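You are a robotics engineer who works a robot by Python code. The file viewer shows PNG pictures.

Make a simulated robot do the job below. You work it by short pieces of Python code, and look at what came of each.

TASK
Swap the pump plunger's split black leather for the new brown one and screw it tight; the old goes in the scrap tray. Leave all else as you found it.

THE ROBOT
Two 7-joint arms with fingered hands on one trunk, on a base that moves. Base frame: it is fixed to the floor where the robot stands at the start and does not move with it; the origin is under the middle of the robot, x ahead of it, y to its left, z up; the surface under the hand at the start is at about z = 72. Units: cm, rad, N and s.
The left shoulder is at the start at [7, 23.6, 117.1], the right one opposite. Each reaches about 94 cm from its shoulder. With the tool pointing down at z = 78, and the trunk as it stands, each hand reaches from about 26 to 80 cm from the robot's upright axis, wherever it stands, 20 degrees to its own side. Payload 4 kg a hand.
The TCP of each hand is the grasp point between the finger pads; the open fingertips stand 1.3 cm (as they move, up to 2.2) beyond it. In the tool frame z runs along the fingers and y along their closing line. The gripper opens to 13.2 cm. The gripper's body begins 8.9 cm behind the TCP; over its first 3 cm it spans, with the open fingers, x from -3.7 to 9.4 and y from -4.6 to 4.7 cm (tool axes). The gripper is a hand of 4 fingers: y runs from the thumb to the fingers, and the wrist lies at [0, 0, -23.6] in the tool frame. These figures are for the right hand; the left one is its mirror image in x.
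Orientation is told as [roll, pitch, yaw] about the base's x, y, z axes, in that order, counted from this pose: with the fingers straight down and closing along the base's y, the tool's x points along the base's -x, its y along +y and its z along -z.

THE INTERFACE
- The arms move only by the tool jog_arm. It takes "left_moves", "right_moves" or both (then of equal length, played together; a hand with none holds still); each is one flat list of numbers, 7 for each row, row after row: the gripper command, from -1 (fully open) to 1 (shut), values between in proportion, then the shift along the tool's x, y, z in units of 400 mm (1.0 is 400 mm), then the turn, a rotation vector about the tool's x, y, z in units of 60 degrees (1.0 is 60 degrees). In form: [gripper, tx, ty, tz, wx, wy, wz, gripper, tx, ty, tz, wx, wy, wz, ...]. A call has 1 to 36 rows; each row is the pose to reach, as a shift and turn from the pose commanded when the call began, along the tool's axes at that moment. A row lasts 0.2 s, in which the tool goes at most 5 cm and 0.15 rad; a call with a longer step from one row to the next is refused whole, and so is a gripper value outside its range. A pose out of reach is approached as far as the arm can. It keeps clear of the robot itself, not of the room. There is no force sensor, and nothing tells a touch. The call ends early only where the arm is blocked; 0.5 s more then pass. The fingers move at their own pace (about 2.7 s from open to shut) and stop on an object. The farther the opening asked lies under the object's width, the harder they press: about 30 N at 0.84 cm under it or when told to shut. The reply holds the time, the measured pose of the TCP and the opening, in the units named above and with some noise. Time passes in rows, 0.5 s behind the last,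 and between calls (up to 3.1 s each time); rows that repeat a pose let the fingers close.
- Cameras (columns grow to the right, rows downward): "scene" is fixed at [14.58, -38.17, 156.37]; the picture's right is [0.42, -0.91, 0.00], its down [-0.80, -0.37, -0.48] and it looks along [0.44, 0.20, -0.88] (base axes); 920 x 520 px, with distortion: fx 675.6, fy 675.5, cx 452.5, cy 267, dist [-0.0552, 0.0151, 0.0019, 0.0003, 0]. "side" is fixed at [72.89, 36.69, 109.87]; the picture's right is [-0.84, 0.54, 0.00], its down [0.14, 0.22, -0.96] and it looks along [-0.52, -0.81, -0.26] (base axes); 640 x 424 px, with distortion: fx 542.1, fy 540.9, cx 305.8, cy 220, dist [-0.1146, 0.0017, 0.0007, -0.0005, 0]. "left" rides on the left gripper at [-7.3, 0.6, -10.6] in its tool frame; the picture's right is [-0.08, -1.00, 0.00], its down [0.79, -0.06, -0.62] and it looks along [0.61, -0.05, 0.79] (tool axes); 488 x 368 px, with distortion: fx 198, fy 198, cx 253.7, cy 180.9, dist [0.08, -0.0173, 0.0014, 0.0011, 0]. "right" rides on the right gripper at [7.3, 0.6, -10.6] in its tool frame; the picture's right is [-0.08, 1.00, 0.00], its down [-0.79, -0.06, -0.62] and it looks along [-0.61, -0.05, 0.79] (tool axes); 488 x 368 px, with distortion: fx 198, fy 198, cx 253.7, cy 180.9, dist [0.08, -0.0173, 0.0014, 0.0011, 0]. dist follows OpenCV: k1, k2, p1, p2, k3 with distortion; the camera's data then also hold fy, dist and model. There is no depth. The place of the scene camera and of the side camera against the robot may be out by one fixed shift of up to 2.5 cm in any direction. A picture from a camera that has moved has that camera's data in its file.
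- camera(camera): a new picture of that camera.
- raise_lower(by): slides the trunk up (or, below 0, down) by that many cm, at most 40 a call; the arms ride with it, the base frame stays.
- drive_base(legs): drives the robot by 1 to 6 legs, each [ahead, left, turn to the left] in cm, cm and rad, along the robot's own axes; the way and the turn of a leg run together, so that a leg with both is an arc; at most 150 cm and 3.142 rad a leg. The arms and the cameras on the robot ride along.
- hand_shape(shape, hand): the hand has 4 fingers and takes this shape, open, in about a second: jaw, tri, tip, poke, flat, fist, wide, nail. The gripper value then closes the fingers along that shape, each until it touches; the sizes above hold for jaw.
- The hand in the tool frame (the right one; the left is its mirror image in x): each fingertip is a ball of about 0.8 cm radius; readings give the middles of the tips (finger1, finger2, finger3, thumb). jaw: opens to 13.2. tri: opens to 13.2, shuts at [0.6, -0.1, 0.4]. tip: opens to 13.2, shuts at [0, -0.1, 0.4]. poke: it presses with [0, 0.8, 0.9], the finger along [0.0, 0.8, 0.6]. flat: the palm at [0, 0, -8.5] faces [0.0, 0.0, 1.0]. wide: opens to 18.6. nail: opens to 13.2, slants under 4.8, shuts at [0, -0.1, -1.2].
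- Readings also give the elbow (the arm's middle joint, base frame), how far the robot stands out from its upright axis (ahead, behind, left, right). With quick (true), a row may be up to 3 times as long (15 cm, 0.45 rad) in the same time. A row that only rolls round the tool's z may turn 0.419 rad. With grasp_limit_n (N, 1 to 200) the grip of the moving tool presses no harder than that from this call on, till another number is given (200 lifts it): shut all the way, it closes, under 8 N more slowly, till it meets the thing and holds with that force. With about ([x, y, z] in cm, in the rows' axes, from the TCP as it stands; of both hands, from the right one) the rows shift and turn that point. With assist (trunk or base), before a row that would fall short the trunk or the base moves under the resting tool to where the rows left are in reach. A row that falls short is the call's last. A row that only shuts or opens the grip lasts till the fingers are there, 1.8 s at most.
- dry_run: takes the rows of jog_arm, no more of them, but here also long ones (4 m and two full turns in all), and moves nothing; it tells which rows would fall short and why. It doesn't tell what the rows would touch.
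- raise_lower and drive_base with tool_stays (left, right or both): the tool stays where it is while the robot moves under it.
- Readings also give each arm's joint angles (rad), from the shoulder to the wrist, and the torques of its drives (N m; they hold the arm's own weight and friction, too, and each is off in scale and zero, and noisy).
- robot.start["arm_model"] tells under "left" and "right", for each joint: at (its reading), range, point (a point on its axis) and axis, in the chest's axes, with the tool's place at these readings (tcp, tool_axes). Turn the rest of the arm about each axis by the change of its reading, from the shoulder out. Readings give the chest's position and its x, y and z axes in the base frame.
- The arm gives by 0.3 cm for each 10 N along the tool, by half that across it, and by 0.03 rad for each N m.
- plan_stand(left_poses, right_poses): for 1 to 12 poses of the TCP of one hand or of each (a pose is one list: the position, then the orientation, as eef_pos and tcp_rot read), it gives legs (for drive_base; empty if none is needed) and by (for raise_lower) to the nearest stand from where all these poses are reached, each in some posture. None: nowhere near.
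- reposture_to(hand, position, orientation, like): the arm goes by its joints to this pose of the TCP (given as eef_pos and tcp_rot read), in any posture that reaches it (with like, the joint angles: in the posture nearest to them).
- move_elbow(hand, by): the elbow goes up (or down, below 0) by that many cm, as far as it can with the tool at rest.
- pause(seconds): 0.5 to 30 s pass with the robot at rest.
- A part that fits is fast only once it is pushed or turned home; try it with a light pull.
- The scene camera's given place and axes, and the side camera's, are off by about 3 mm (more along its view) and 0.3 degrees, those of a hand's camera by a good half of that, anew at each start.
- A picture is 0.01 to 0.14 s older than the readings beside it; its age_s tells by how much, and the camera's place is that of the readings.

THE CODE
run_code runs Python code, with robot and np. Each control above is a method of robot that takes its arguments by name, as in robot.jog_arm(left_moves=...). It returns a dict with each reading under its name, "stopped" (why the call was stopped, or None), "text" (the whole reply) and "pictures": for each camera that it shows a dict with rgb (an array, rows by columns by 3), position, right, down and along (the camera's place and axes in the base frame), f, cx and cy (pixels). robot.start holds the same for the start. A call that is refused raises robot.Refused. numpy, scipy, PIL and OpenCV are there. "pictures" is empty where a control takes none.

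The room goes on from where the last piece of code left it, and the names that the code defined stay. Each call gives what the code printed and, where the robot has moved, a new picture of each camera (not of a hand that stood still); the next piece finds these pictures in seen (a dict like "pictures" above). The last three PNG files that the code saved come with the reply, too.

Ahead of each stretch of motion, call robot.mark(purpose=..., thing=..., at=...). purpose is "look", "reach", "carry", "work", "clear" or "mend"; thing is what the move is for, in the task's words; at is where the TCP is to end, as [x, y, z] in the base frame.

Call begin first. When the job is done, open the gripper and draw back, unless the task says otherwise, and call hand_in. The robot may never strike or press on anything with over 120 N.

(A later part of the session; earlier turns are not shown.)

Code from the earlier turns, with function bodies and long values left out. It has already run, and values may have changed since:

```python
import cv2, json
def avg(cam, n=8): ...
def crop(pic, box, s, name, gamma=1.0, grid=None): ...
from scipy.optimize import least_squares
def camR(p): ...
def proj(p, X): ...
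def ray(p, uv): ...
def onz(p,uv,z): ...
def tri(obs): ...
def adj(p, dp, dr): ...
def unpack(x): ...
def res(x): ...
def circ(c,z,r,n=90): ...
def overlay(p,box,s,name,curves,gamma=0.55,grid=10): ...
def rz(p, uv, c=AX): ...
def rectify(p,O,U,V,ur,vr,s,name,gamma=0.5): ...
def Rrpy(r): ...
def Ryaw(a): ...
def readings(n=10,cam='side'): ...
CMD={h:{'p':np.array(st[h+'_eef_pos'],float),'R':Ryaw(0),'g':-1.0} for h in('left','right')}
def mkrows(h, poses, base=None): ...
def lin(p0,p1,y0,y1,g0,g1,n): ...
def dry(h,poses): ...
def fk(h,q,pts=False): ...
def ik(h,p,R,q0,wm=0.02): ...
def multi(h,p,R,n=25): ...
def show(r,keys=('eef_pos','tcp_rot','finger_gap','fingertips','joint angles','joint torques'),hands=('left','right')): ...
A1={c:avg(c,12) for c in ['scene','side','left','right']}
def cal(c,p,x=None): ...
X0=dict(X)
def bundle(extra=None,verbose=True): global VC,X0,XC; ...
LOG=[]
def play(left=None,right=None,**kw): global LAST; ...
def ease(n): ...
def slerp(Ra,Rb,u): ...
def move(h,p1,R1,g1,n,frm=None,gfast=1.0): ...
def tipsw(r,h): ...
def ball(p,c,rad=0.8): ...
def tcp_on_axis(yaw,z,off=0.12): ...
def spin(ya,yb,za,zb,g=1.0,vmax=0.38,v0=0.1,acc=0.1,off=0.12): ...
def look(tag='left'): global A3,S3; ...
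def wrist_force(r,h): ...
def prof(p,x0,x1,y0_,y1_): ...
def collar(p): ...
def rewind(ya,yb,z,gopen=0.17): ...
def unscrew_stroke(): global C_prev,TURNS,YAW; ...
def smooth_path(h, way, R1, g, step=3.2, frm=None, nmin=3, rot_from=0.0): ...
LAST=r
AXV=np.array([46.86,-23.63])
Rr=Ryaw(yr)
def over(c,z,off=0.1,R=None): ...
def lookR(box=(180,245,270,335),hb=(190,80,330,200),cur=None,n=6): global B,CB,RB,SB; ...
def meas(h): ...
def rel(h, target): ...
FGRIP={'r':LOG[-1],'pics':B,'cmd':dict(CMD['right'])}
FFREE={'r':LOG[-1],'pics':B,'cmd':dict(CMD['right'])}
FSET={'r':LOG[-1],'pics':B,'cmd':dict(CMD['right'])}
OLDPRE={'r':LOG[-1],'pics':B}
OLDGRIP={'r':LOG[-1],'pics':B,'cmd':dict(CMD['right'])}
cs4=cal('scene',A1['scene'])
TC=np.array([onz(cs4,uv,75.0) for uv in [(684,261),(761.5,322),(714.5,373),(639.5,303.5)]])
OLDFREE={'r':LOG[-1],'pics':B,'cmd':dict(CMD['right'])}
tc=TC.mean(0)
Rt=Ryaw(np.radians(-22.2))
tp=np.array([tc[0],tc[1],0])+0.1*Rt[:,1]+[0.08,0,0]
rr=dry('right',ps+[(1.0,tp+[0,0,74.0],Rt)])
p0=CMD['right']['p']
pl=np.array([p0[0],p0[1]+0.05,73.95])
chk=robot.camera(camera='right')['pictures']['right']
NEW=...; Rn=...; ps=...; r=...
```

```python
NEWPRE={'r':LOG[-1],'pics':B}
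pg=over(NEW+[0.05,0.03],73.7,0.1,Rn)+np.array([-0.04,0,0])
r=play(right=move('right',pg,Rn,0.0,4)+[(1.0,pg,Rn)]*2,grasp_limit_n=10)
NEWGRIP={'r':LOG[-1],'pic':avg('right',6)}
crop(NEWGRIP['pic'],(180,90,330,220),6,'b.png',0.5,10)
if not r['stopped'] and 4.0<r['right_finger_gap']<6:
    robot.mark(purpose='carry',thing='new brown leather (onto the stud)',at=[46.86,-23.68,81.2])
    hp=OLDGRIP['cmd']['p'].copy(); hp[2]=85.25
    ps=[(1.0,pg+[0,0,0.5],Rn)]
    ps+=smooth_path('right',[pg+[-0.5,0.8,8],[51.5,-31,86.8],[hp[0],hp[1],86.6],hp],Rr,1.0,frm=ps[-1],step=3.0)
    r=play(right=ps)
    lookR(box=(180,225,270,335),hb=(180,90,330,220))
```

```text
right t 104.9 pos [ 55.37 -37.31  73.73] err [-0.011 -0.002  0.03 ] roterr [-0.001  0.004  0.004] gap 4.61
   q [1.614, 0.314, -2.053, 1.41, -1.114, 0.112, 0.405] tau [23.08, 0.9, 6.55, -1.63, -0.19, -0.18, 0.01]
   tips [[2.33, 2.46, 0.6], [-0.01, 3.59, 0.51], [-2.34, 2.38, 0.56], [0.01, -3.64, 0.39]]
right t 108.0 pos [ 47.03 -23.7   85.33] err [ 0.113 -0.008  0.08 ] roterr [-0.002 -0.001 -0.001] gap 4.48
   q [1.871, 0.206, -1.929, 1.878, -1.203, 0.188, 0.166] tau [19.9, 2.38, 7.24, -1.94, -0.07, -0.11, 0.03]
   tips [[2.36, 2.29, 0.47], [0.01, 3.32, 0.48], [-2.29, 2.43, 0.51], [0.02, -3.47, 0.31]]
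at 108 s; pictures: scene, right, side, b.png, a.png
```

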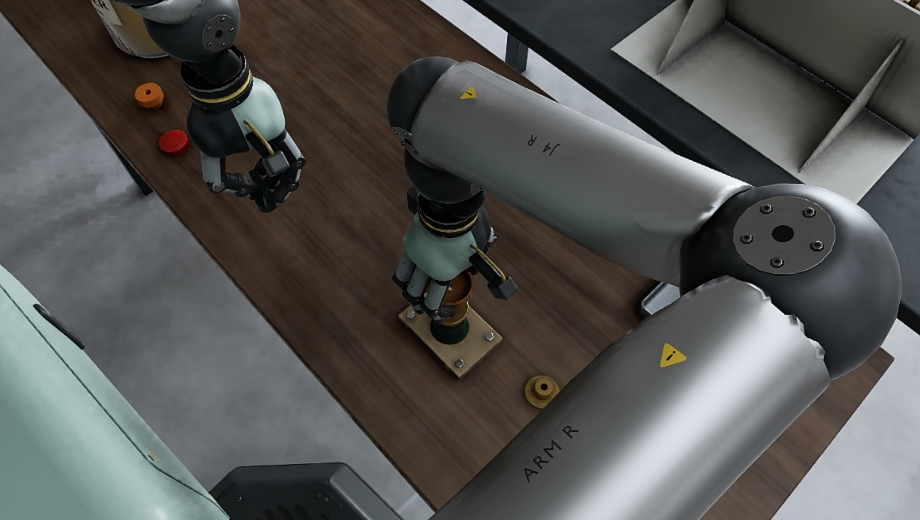

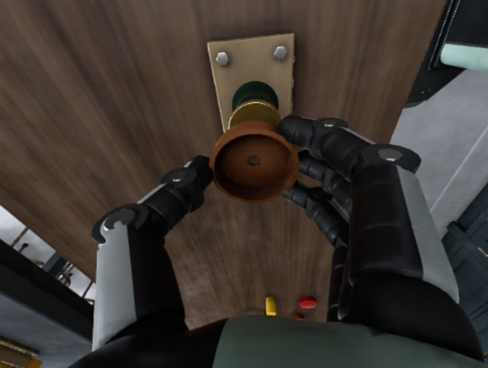

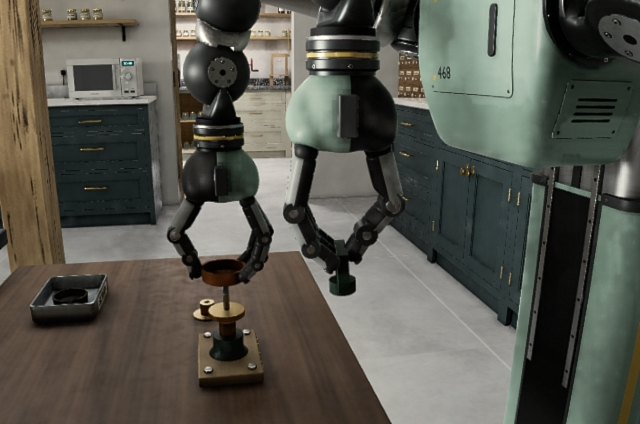

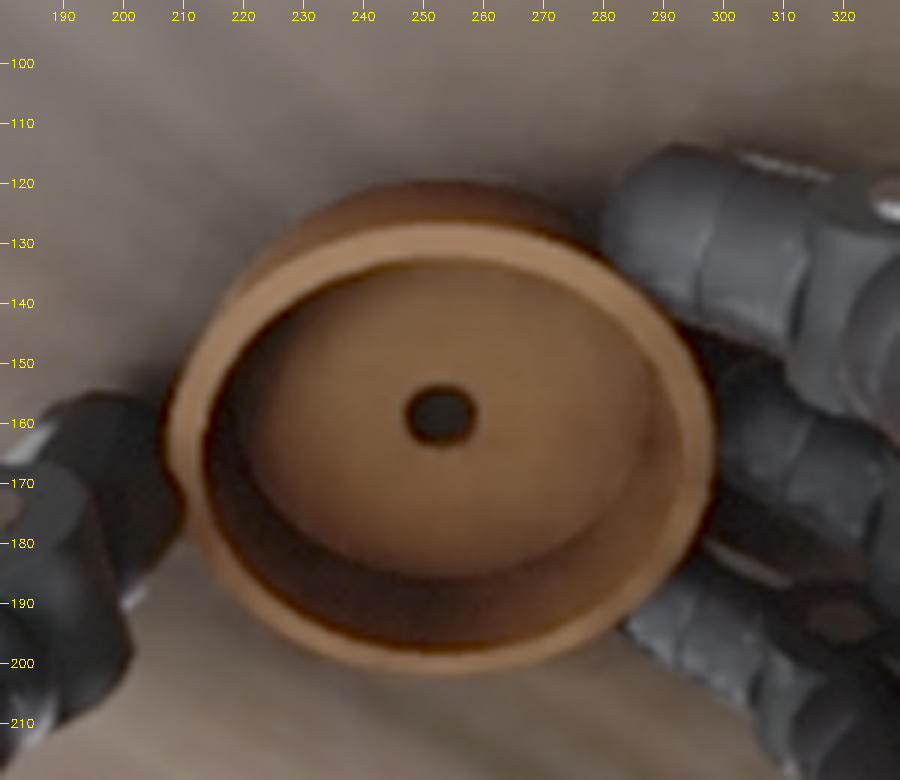

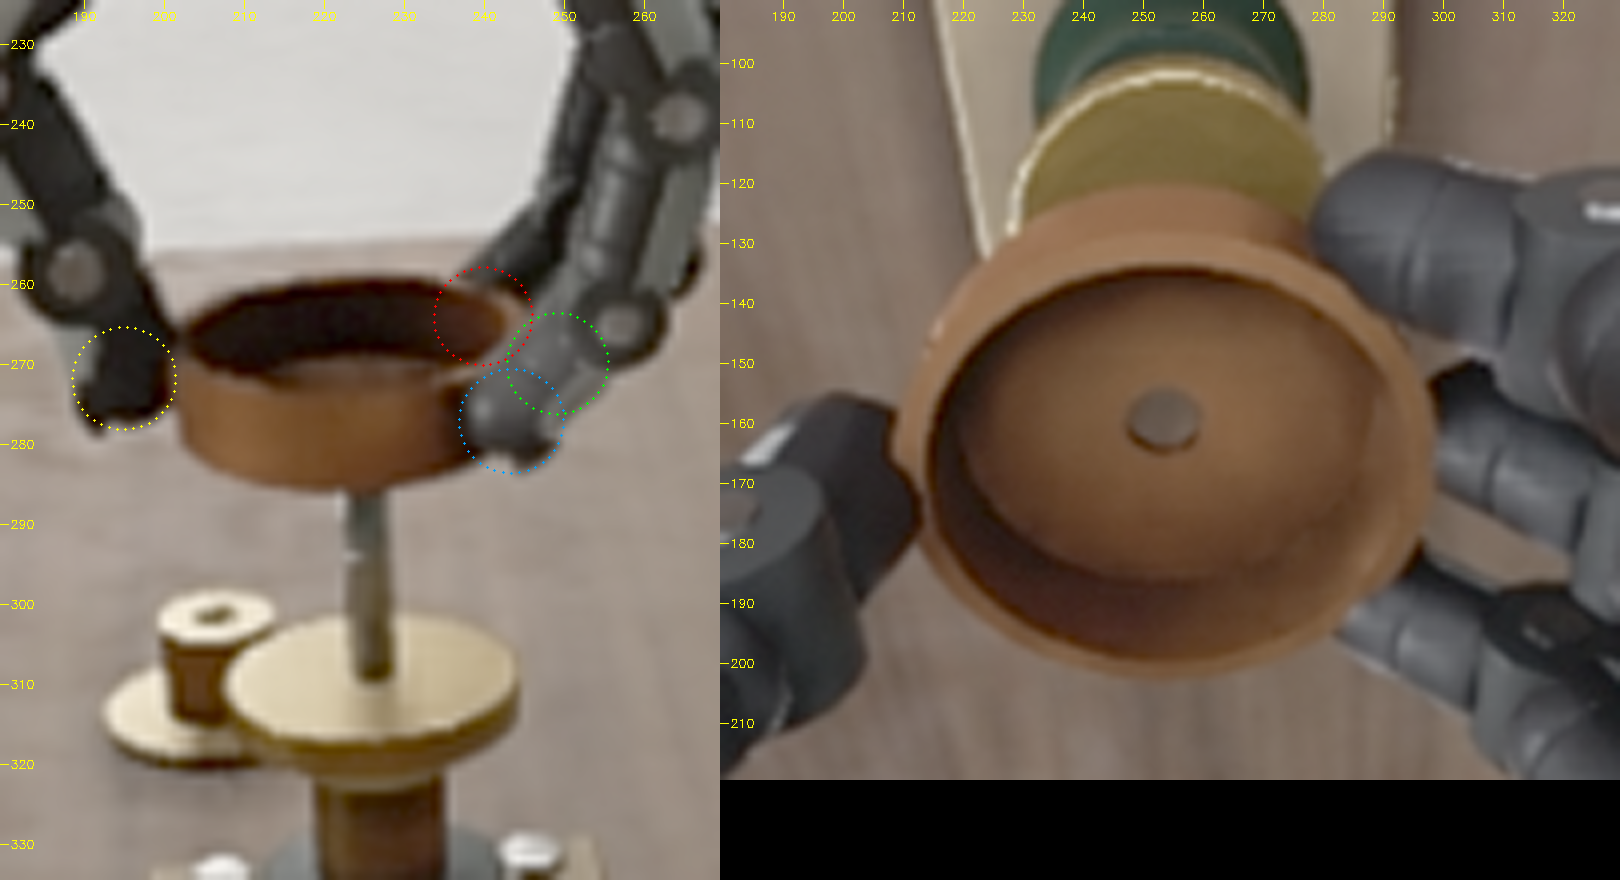

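```python
def plane_img(p,z,xr,yr_,s=40):
    xs=np.arange(xr[0],xr[1],1/s); ys=np.arange(yr_[0],yr_[1],1/s); xx,yy=np.meshgrid(xs,ys)
    uv=proj(p,np.stack([xx.ravel(),yy.ravel(),np.full(xx.size,z)],1)).astype(np.float32)
    return cv2.remap(p['rgb'].astype(np.float32),uv[:,0].reshape(xx.shape),uv[:,1].reshape(xx.shape),cv2.INTER_CUBIC),xx,yy
def edge_pts(p,P0,P1,n=14,half=4.0,sign=None):
    # sub-pixel edge points across the projected segment
    g=p['rgb'].astype(np.float32).mean(2); g=cv2.GaussianBlur(g,(0,0),0.6); out=[]
    a,b=proj(p,[P0,P1]); d=(b-a)/np.linalg.norm(b-a); nrm=np.array([-d[1],d[0]])
    for t in np.linspace(0,1,n):
        c_=proj(p,P0+(P1-P0)*t)[0]; ss=np.arange(-half,half,0.1); uv=(c_+ss[:,None]*nrm).astype(np.float32)
        v=cv2.remap(g,uv[:,0][None],uv[:,1][None],cv2.INTER_CUBIC)[0]; dv=np.convolve(np.gradient(v),np.ones(7)/7,'same')
        k=np.argmax(np.abs(dv[4:-4]))+4; out.append(c_+ss[k]*nrm)
    return np.array(out)
def bolt(p,X):
    c_=proj(p,X)[0]; rgb=p['rgb'].astype(float); x0,y0=int(c_[0]),int(c_[1]); R=13
    w=rgb[y0-R:y0+R+1,x0-R:x0+R+1]; sat=(w[...,0]-w[...,2])/(w.sum(2)+1)
    lo,hi=np.percentile(sat,5),np.median(sat); m=np.clip((hi-sat)/(hi-lo),0,1); m=np.clip((m-0.35)/0.3,0,1)
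    yy,xx=np.mgrid[-R:R+1,-R:R+1]; m*=((xx+x0-c_[0])**2+(yy+y0-c_[1])**2<11**2)
    return np.array([x0+(m*xx).sum()/m.sum(),y0+(m*yy).sum()/m.sum()])
sets={'OLDPRE':OLDPRE['pics']['right'],'OLDGRIP':OLDGRIP['pics']['right'],'FGRIP':FGRIP['pics']['right'],'FFREE':FFREE['pics']['right'],'OLDFREE':OLDFREE['pics']['right'],'now':B['right']}
def fix(p):
    q=cal('right',p); ob=[bolt(q,X0[n]) for n in 'BC']
    def f(x):
        a=adj(q,x[:3],x[3:]); return np.concatenate([(proj(a,[X0['B'],X0['C']])-ob).ravel()/0.15,x[:3]/0.05,x[3:]/0.002])
    x=least_squares(f,np.zeros(6)).x
    return adj(q,x[:3],x[3:]),(proj(q,[X0['B'],X0['C']])-ob).ravel()
FX={}
for k,p in sets.items():
    FX[k],e=fix(p); print(k,e)
for k,uv in(('OLDPRE',(248.4,165.3)),('OLDGRIP',(253.4,189.0)),('FGRIP',(254.9,173.4))): print(k,'tip',onz(FX[k],uv,83.25),onz(cal('right',sets[k]),uv,83.25))
for k,uv in(('OLDPRE',(249.5,142.7)),('OLDGRIP',(253.2,158.5))): print(k,'hole',onz(FX[k],uv,80.15),onz(cal('right',sets[k]),uv,80.15))
zt=meas('right')[2]
for dz in(-1.03,-0.97): print('now hole',onz(FX['now'],(253.55,159.5),zt+dz),onz(cal('right',sets['now']),(253.55,159.5),zt+dz))
hc=onz(FX['now'],(253.55,159.5),zt-1.0)
lookR(box=(190,245,260,325),hb=(195,110,315,210),cur=[circ(hc,zt+0.12,2.85,60),circ(hc,zt-1.0,0.45,20),circ(hc,zt-1.38,2.65,60)],n=12)
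```

```text
OLDPRE [-0.016  0.614  0.309  0.571]
OLDGRIP [1.081 0.67  1.197 1.005]
FGRIP [ 0.4    0.019  0.386 -0.052]
FFREE [-0.036  0.426  0.248  0.458]
OLDFREE [0.019 0.34  0.065 0.717]
now [1.61  1.71  2.041 1.699]
OLDPRE tip [ 46.805 -23.607  83.25 ] [ 46.801 -23.633  83.25 ]
OLDGRIP tip [ 46.827 -23.601  83.25 ] [ 46.874 -23.686  83.25 ]
FGRIP tip [ 46.787 -23.672  83.25 ] [ 46.809 -23.681  83.25 ]
OLDPRE hole [ 46.76  -23.642  80.15 ] [ 46.754 -23.673  80.15 ]
OLDGRIP hole [ 46.799 -23.687  80.15 ] [ 46.849 -23.773  80.15 ]
now hole [ 47.032 -23.579  84.3  ] [ 47.103 -23.733  84.3  ]
now hole [ 47.015 -23.613  84.36 ] [ 47.086 -23.766  84.36 ]
at 108 s; pictures: a.png
```

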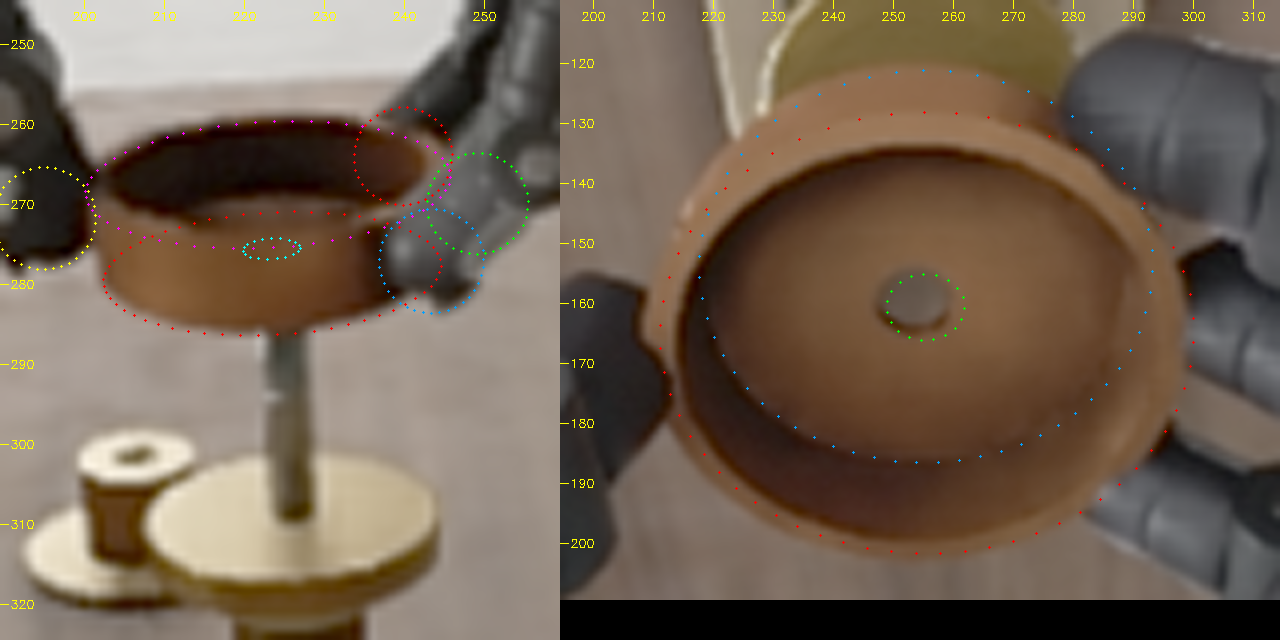

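```python
TIP=np.array([46.81,-23.63,83.25])
p1=CMD['right']['p']+np.array([-0.14,-0.01,-0.52])
r=play(right=move('right',p1,Rr,1.0,3))
def cupcheck(uv=(253.55,159.5)):
    lookR(box=(190,245,260,325),hb=(215,125,295,195),n=10)
    q,e=fix(B['right']); zt=meas('right')[2]
    print('hole',onz(q,uv,zt-1.0),'tip px',proj(q,TIP),e, 'F',wrist_force(LAST,'right')[0])
    overlay(q,(233,140,273,180),20,'b.png',[circ(TIP,TIP[2],0.3,30)],0.5,5)
cupcheck()
```

```text
right t 109.0 pos [ 46.91 -23.73  84.81] err [ 0.133 -0.028  0.08 ] roterr [ 0.    -0.002 -0.001] gap 4.48
   q [1.861, 0.208, -1.936, 1.88, -1.197, 0.176, 0.168] tau [19.04, 2.4, 6.91, -1.77, -0.08, -0.18, -0.02]
   tips [[2.36, 2.29, 0.47], [0.01, 3.32, 0.48], [-2.29, 2.43, 0.51], [0.02, -3.47, 0.31]]
hole [ 46.866 -23.65   83.81 ] tip px [[254.382 155.163]] [1.108 1.069 1.385 1.25 ] F [-0.686  0.419]
at 109 s; pictures: scene, right, side, a.png, b.png
```

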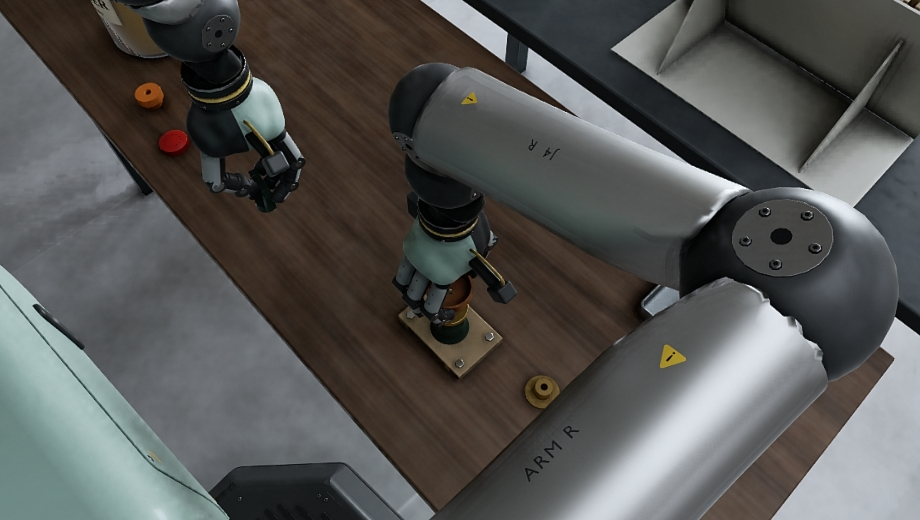

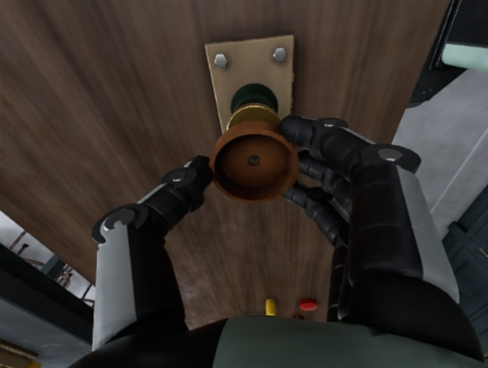

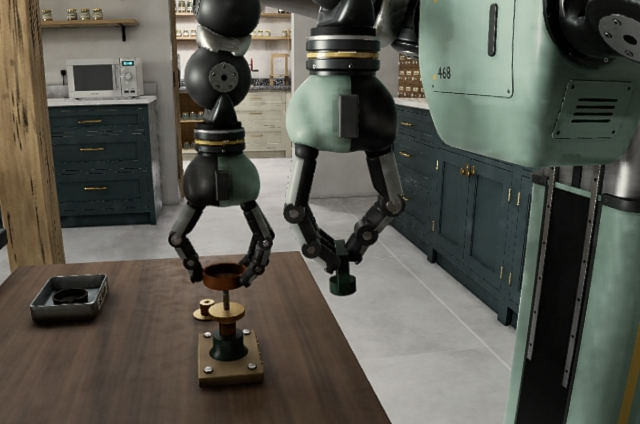

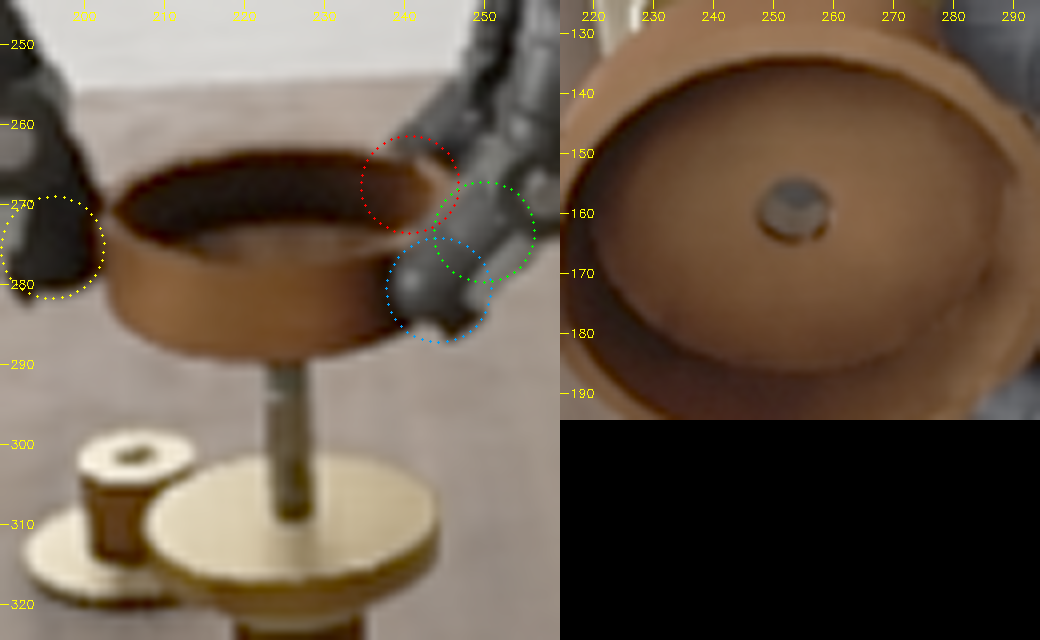

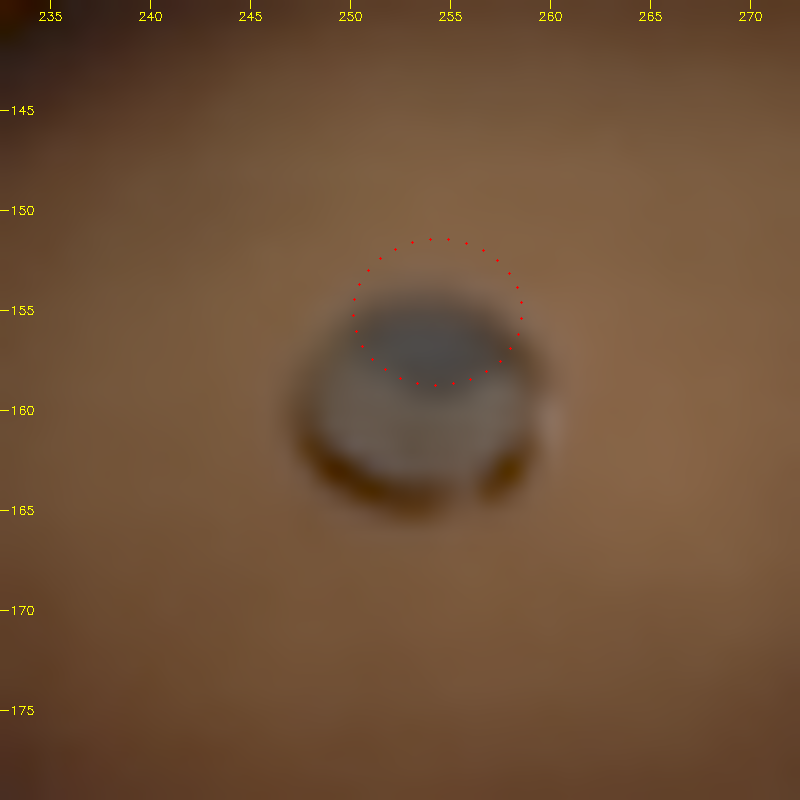

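```python
p1=CMD['right']['p']+np.array([-0.04,0.01,-0.9])
r=play(right=move('right',p1,Rr,1.0,4))
cupcheck()
```

```text
right t 110.1 pos [ 46.7  -23.77  83.94] err [-0.037 -0.078  0.11 ] roterr [ 0.    -0.002 -0.001] gap 4.45
   q [1.843, 0.206, -1.944, 1.88, -1.189, 0.155, 0.168] tau [19.35, 2.19, 6.76, -1.23, -0.14, -0.03, 0.05]
   tips [[2.36, 2.29, 0.47], [0.01, 3.32, 0.48], [-2.29, 2.43, 0.51], [0.02, -3.47, 0.31]]
hole [ 46.682 -23.733  82.94 ] tip px [[252.518 163.882]] [1.341 1.218 1.385 1.131] F [-0.025  0.466]
at 110 s; pictures: scene, right, side, a.png, b.png
```

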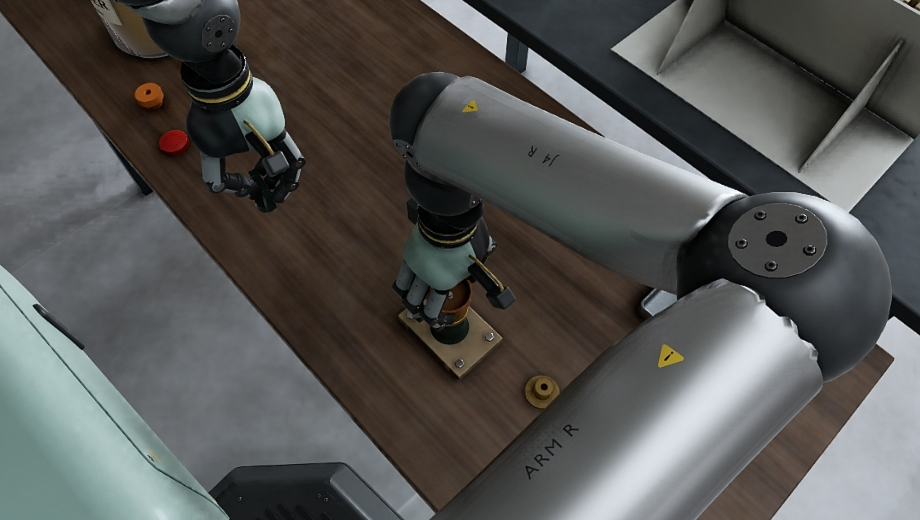

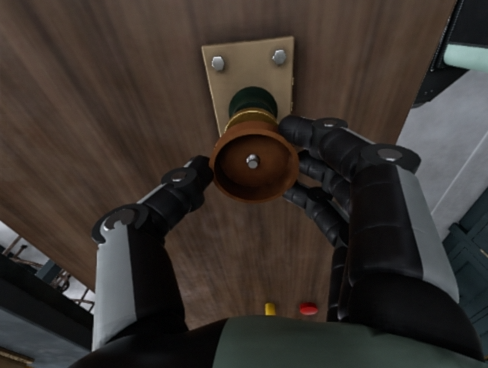

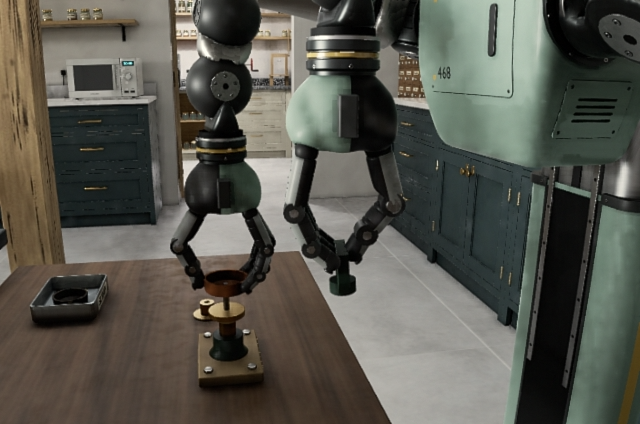

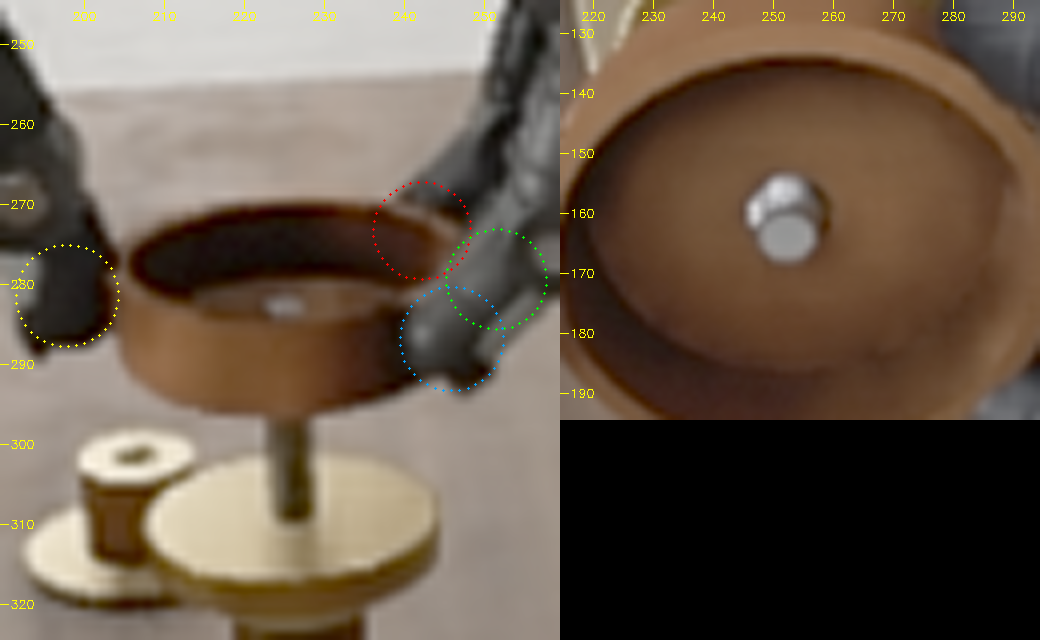

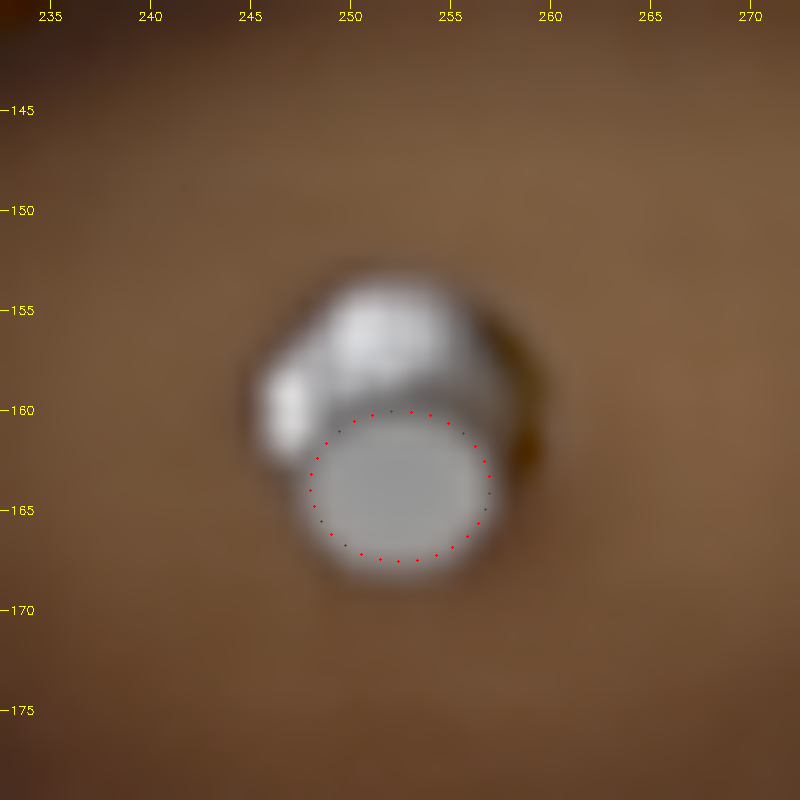

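```python
p1=np.array([46.88,-23.67,81.08])
r=play(right=move('right',p1,Rr,1.0,6))
lookR(box=(180,245,270,335),hb=(180,90,330,220),cur=[circ(AXV,81.27,2.85,60)]); print(wrist_force(r,'right')[0])
```

```text
right t 111.6 pos [ 46.94 -23.86  81.08] err [ 0.06 -0.19  0.  ] roterr [-0.002 -0.001 -0.001] gap 4.45
   q [1.794, 0.19, -1.976, 1.847, -1.164, 0.11, 0.15] tau [19.76, 1.37, 7.03, -1.64, 0.01, -0.32, 0.02]
   tips [[2.36, 2.29, 0.47], [0.01, 3.32, 0.48], [-2.29, 2.43, 0.51], [0.02, -3.47, 0.31]]
[-1.323  0.292]
at 112 s; pictures: scene, right, side, a.png
```

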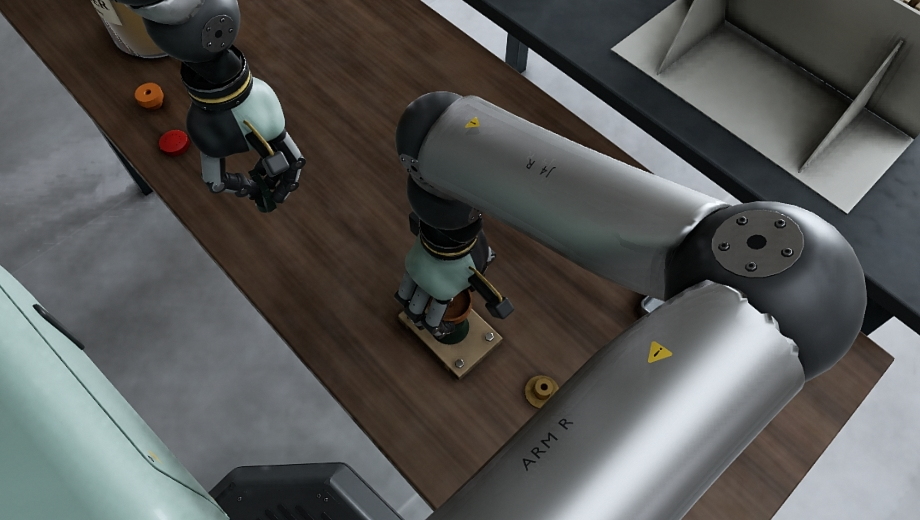

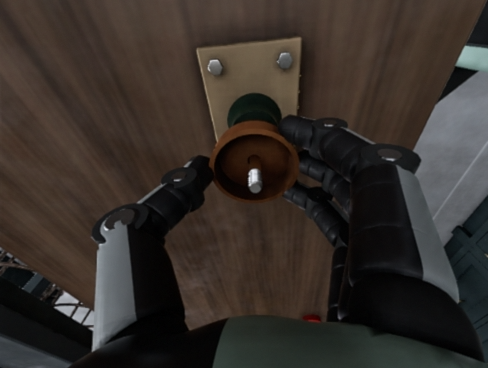

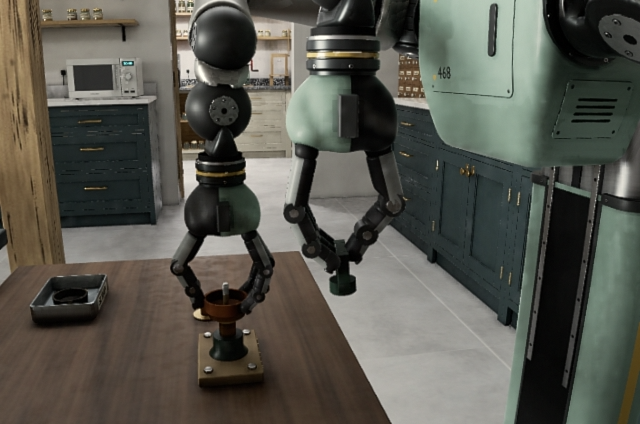

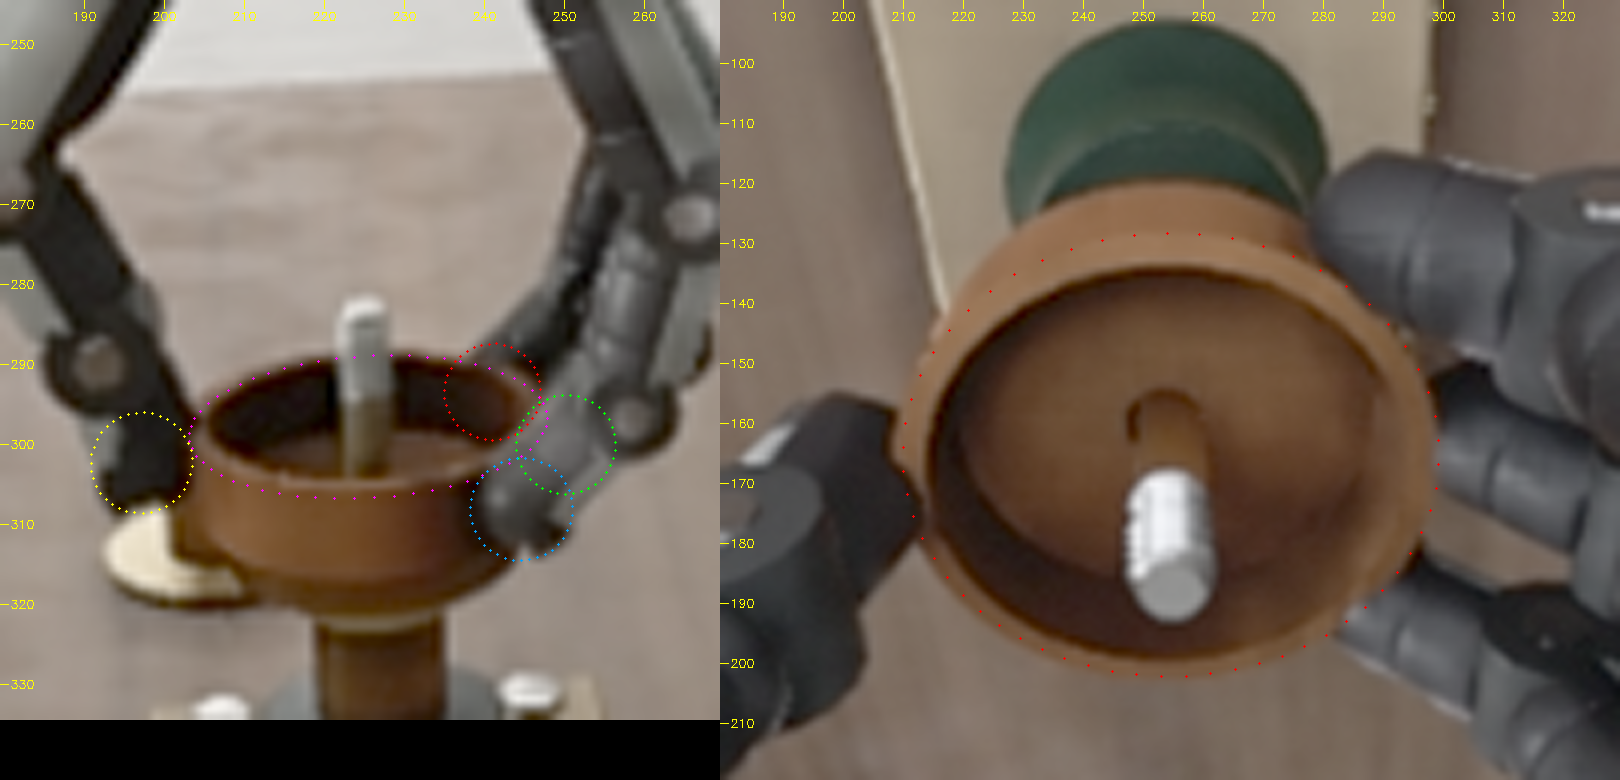

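```python
robot.mark(purpose='clear',thing='new brown leather',at=[45.8,-29,86.3])
p0=CMD['right']['p']
ps=[(-0.15,p0,Rr)]
ps+=smooth_path('right',[p0+[0,0,5.3],[45.6,-30,86.3]],Rr,-0.8,frm=ps[-1])
r=play(right=ps)
robot.mark(purpose='reach',thing='brass follower',at=[43.9,-38.05,74.5])
r=robot.hand_shape(shape='tip',hand='right'); CMD['right']['g']=-1.0
ps=smooth_path('right',[[44.2,-37,83.5],[43.95,-38.0,80],[43.95,-38.0,77.0]],Rr,0.42,step=2.0)
r=play(right=ps)
FP=np.array(FSET['r']['right_eef_pos'])[:2]-0.1*Rr[:2,1]
u=proj(SB,[44,-38,74])[0].astype(int)
lookR(box=(u[0]-45,u[1]-55,u[0]+45,u[1]+30),hb=(190,80,330,200),cur=[circ(FP,74.62,1.08,40),circ(FP,72.6,2.2,40)])
print(FP)
```

```text
right t 114.3 pos [ 45.51 -30.14  86.18] err [-0.09 -0.14 -0.12] roterr [ 0.001 -0.003 -0.003] gap 11.23
   q [1.897, 0.389, -1.958, 1.981, -1.211, 0.169, 0.079] tau [19.19, 0.65, 6.78, -2.21, -0.23, -0.04, 0.04]
   tips [[2.34, 6.67, 0.49], [0.04, 6.77, 0.54], [-2.24, 6.72, 0.56], [-0.03, -6.75, 0.38]]
right t 117.8 pos [ 43.94 -37.88  76.87] err [-0.01  0.12 -0.13] roterr [ 0.    -0.002 -0.003] gap 3.97
   q [1.763, 0.548, -2.115, 1.95, -1.098, -0.01, -0.133] tau [19.41, 0.68, 6.53, -0.46, -0.1, -0.18, 0.06]
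   tips [[2.25, 10.22, -1.1], [-0.07, 2.61, 0.53], [-2.34, 10.2, -1.21], [-0.05, -3.09, 0.37]]
[ 43.963 -38.118]
at 118 s; pictures: scene, right, side, a.png
```

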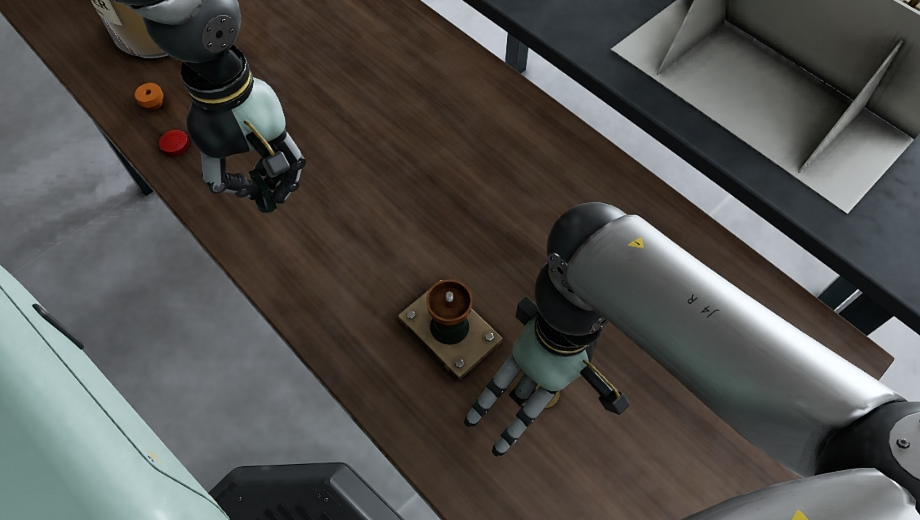

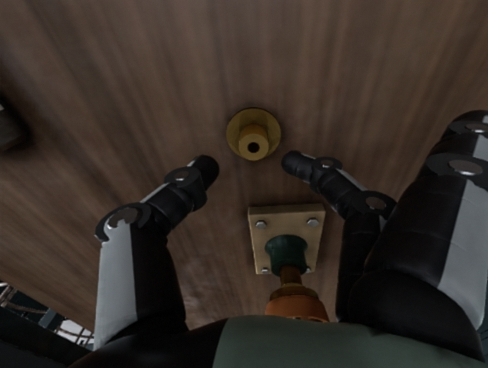

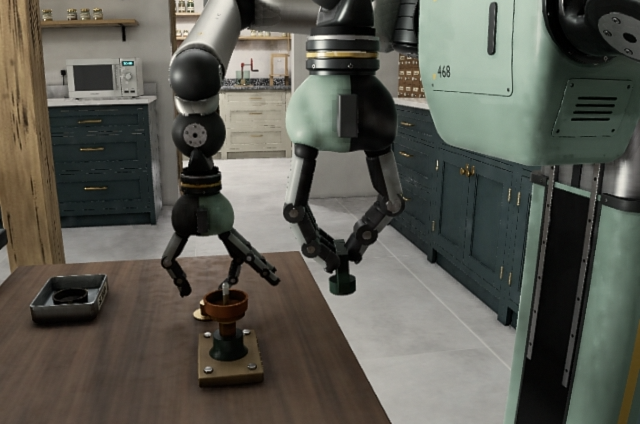

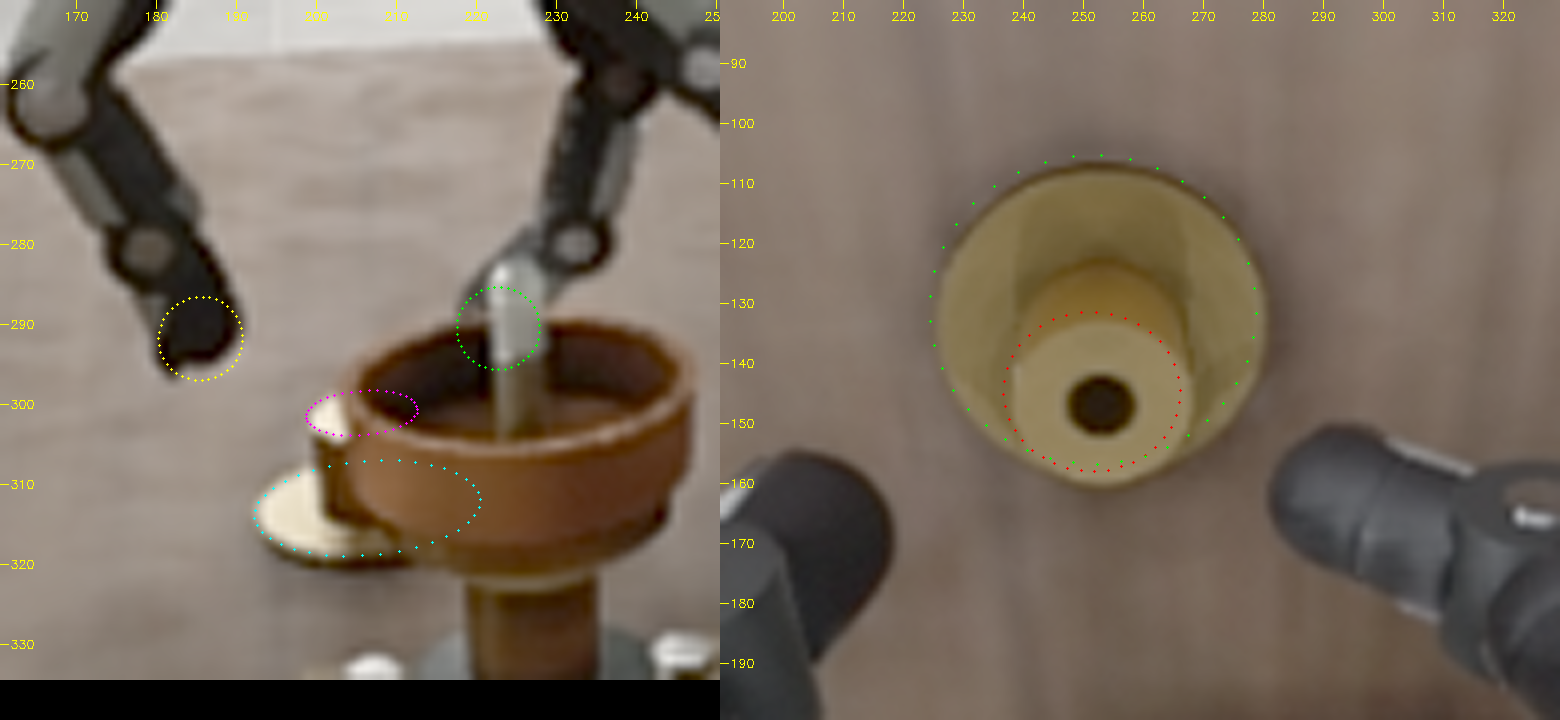

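```python
FP=onz(RB,(253.0,147.0),74.62); print(FP)
pg=over(FP,74.68,0.1)+np.array([0.0,-0.06,0])
r=play(right=move('right',pg,Rr,0.55,4)+[(1.0,pg,Rr)]*2,grasp_limit_n=12)
F2={'r':LOG[-1],'pic':avg('right',6)}
crop(F2['pic'],(190,80,330,200),6,'b.png',0.5,10)
if not r['stopped'] and 1.4<r['right_finger_gap']<2.3:
    robot.mark(purpose='carry',thing='brass follower (back onto the stud)',at=[46.85,-23.65,82.45])
    hp=np.array([46.82,-23.68,86.2])
    ps=[(1.0,pg+[0,0,0.5],Rr)]
    ps+=smooth_path('right',[pg+[0,0.3,8],[45.2,-32,87.6],[hp[0],hp[1],87.5],hp],Rr,1.0,frm=ps[-1],step=2.8)
    r=play(right=ps)
    lookR(box=(180,225,270,335),hb=(190,80,330,200),n=10)
```

```text
[ 43.922 -37.951  74.62 ]
right t 120.2 pos [ 43.96 -37.96  74.69] err [0.131 0.013 0.01 ] roterr [ 0.    -0.002 -0.003] gap 1.87
   q [1.728, 0.532, -2.15, 1.922, -1.052, -0.042, -0.148] tau [19.29, 0.11, 6.67, -0.46, -0.17, -0.09, 0.0]
   tips [[2.25, 9.65, -0.72], [-0.07, 1.47, 0.42], [-2.31, 9.48, -0.51], [0.03, -1.8, 0.23]]
right t 123.3 pos [ 47.02 -23.47  86.27] err [0.2  0.21 0.07] roterr [ 0.    -0.002 -0.003] gap 1.78
   q [1.885, 0.204, -1.918, 1.881, -1.21, 0.204, 0.173] tau [19.6, 1.84, 6.92, -2.49, -0.06, -0.22, -0.02]
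   tips [[2.34, 8.4, 0.34], [0.02, 1.52, 0.5], [-2.25, 7.94, 0.3], [0.03, -1.8, 0.23]]
at 123 s; pictures: scene, right, side, b.png, a.png
```

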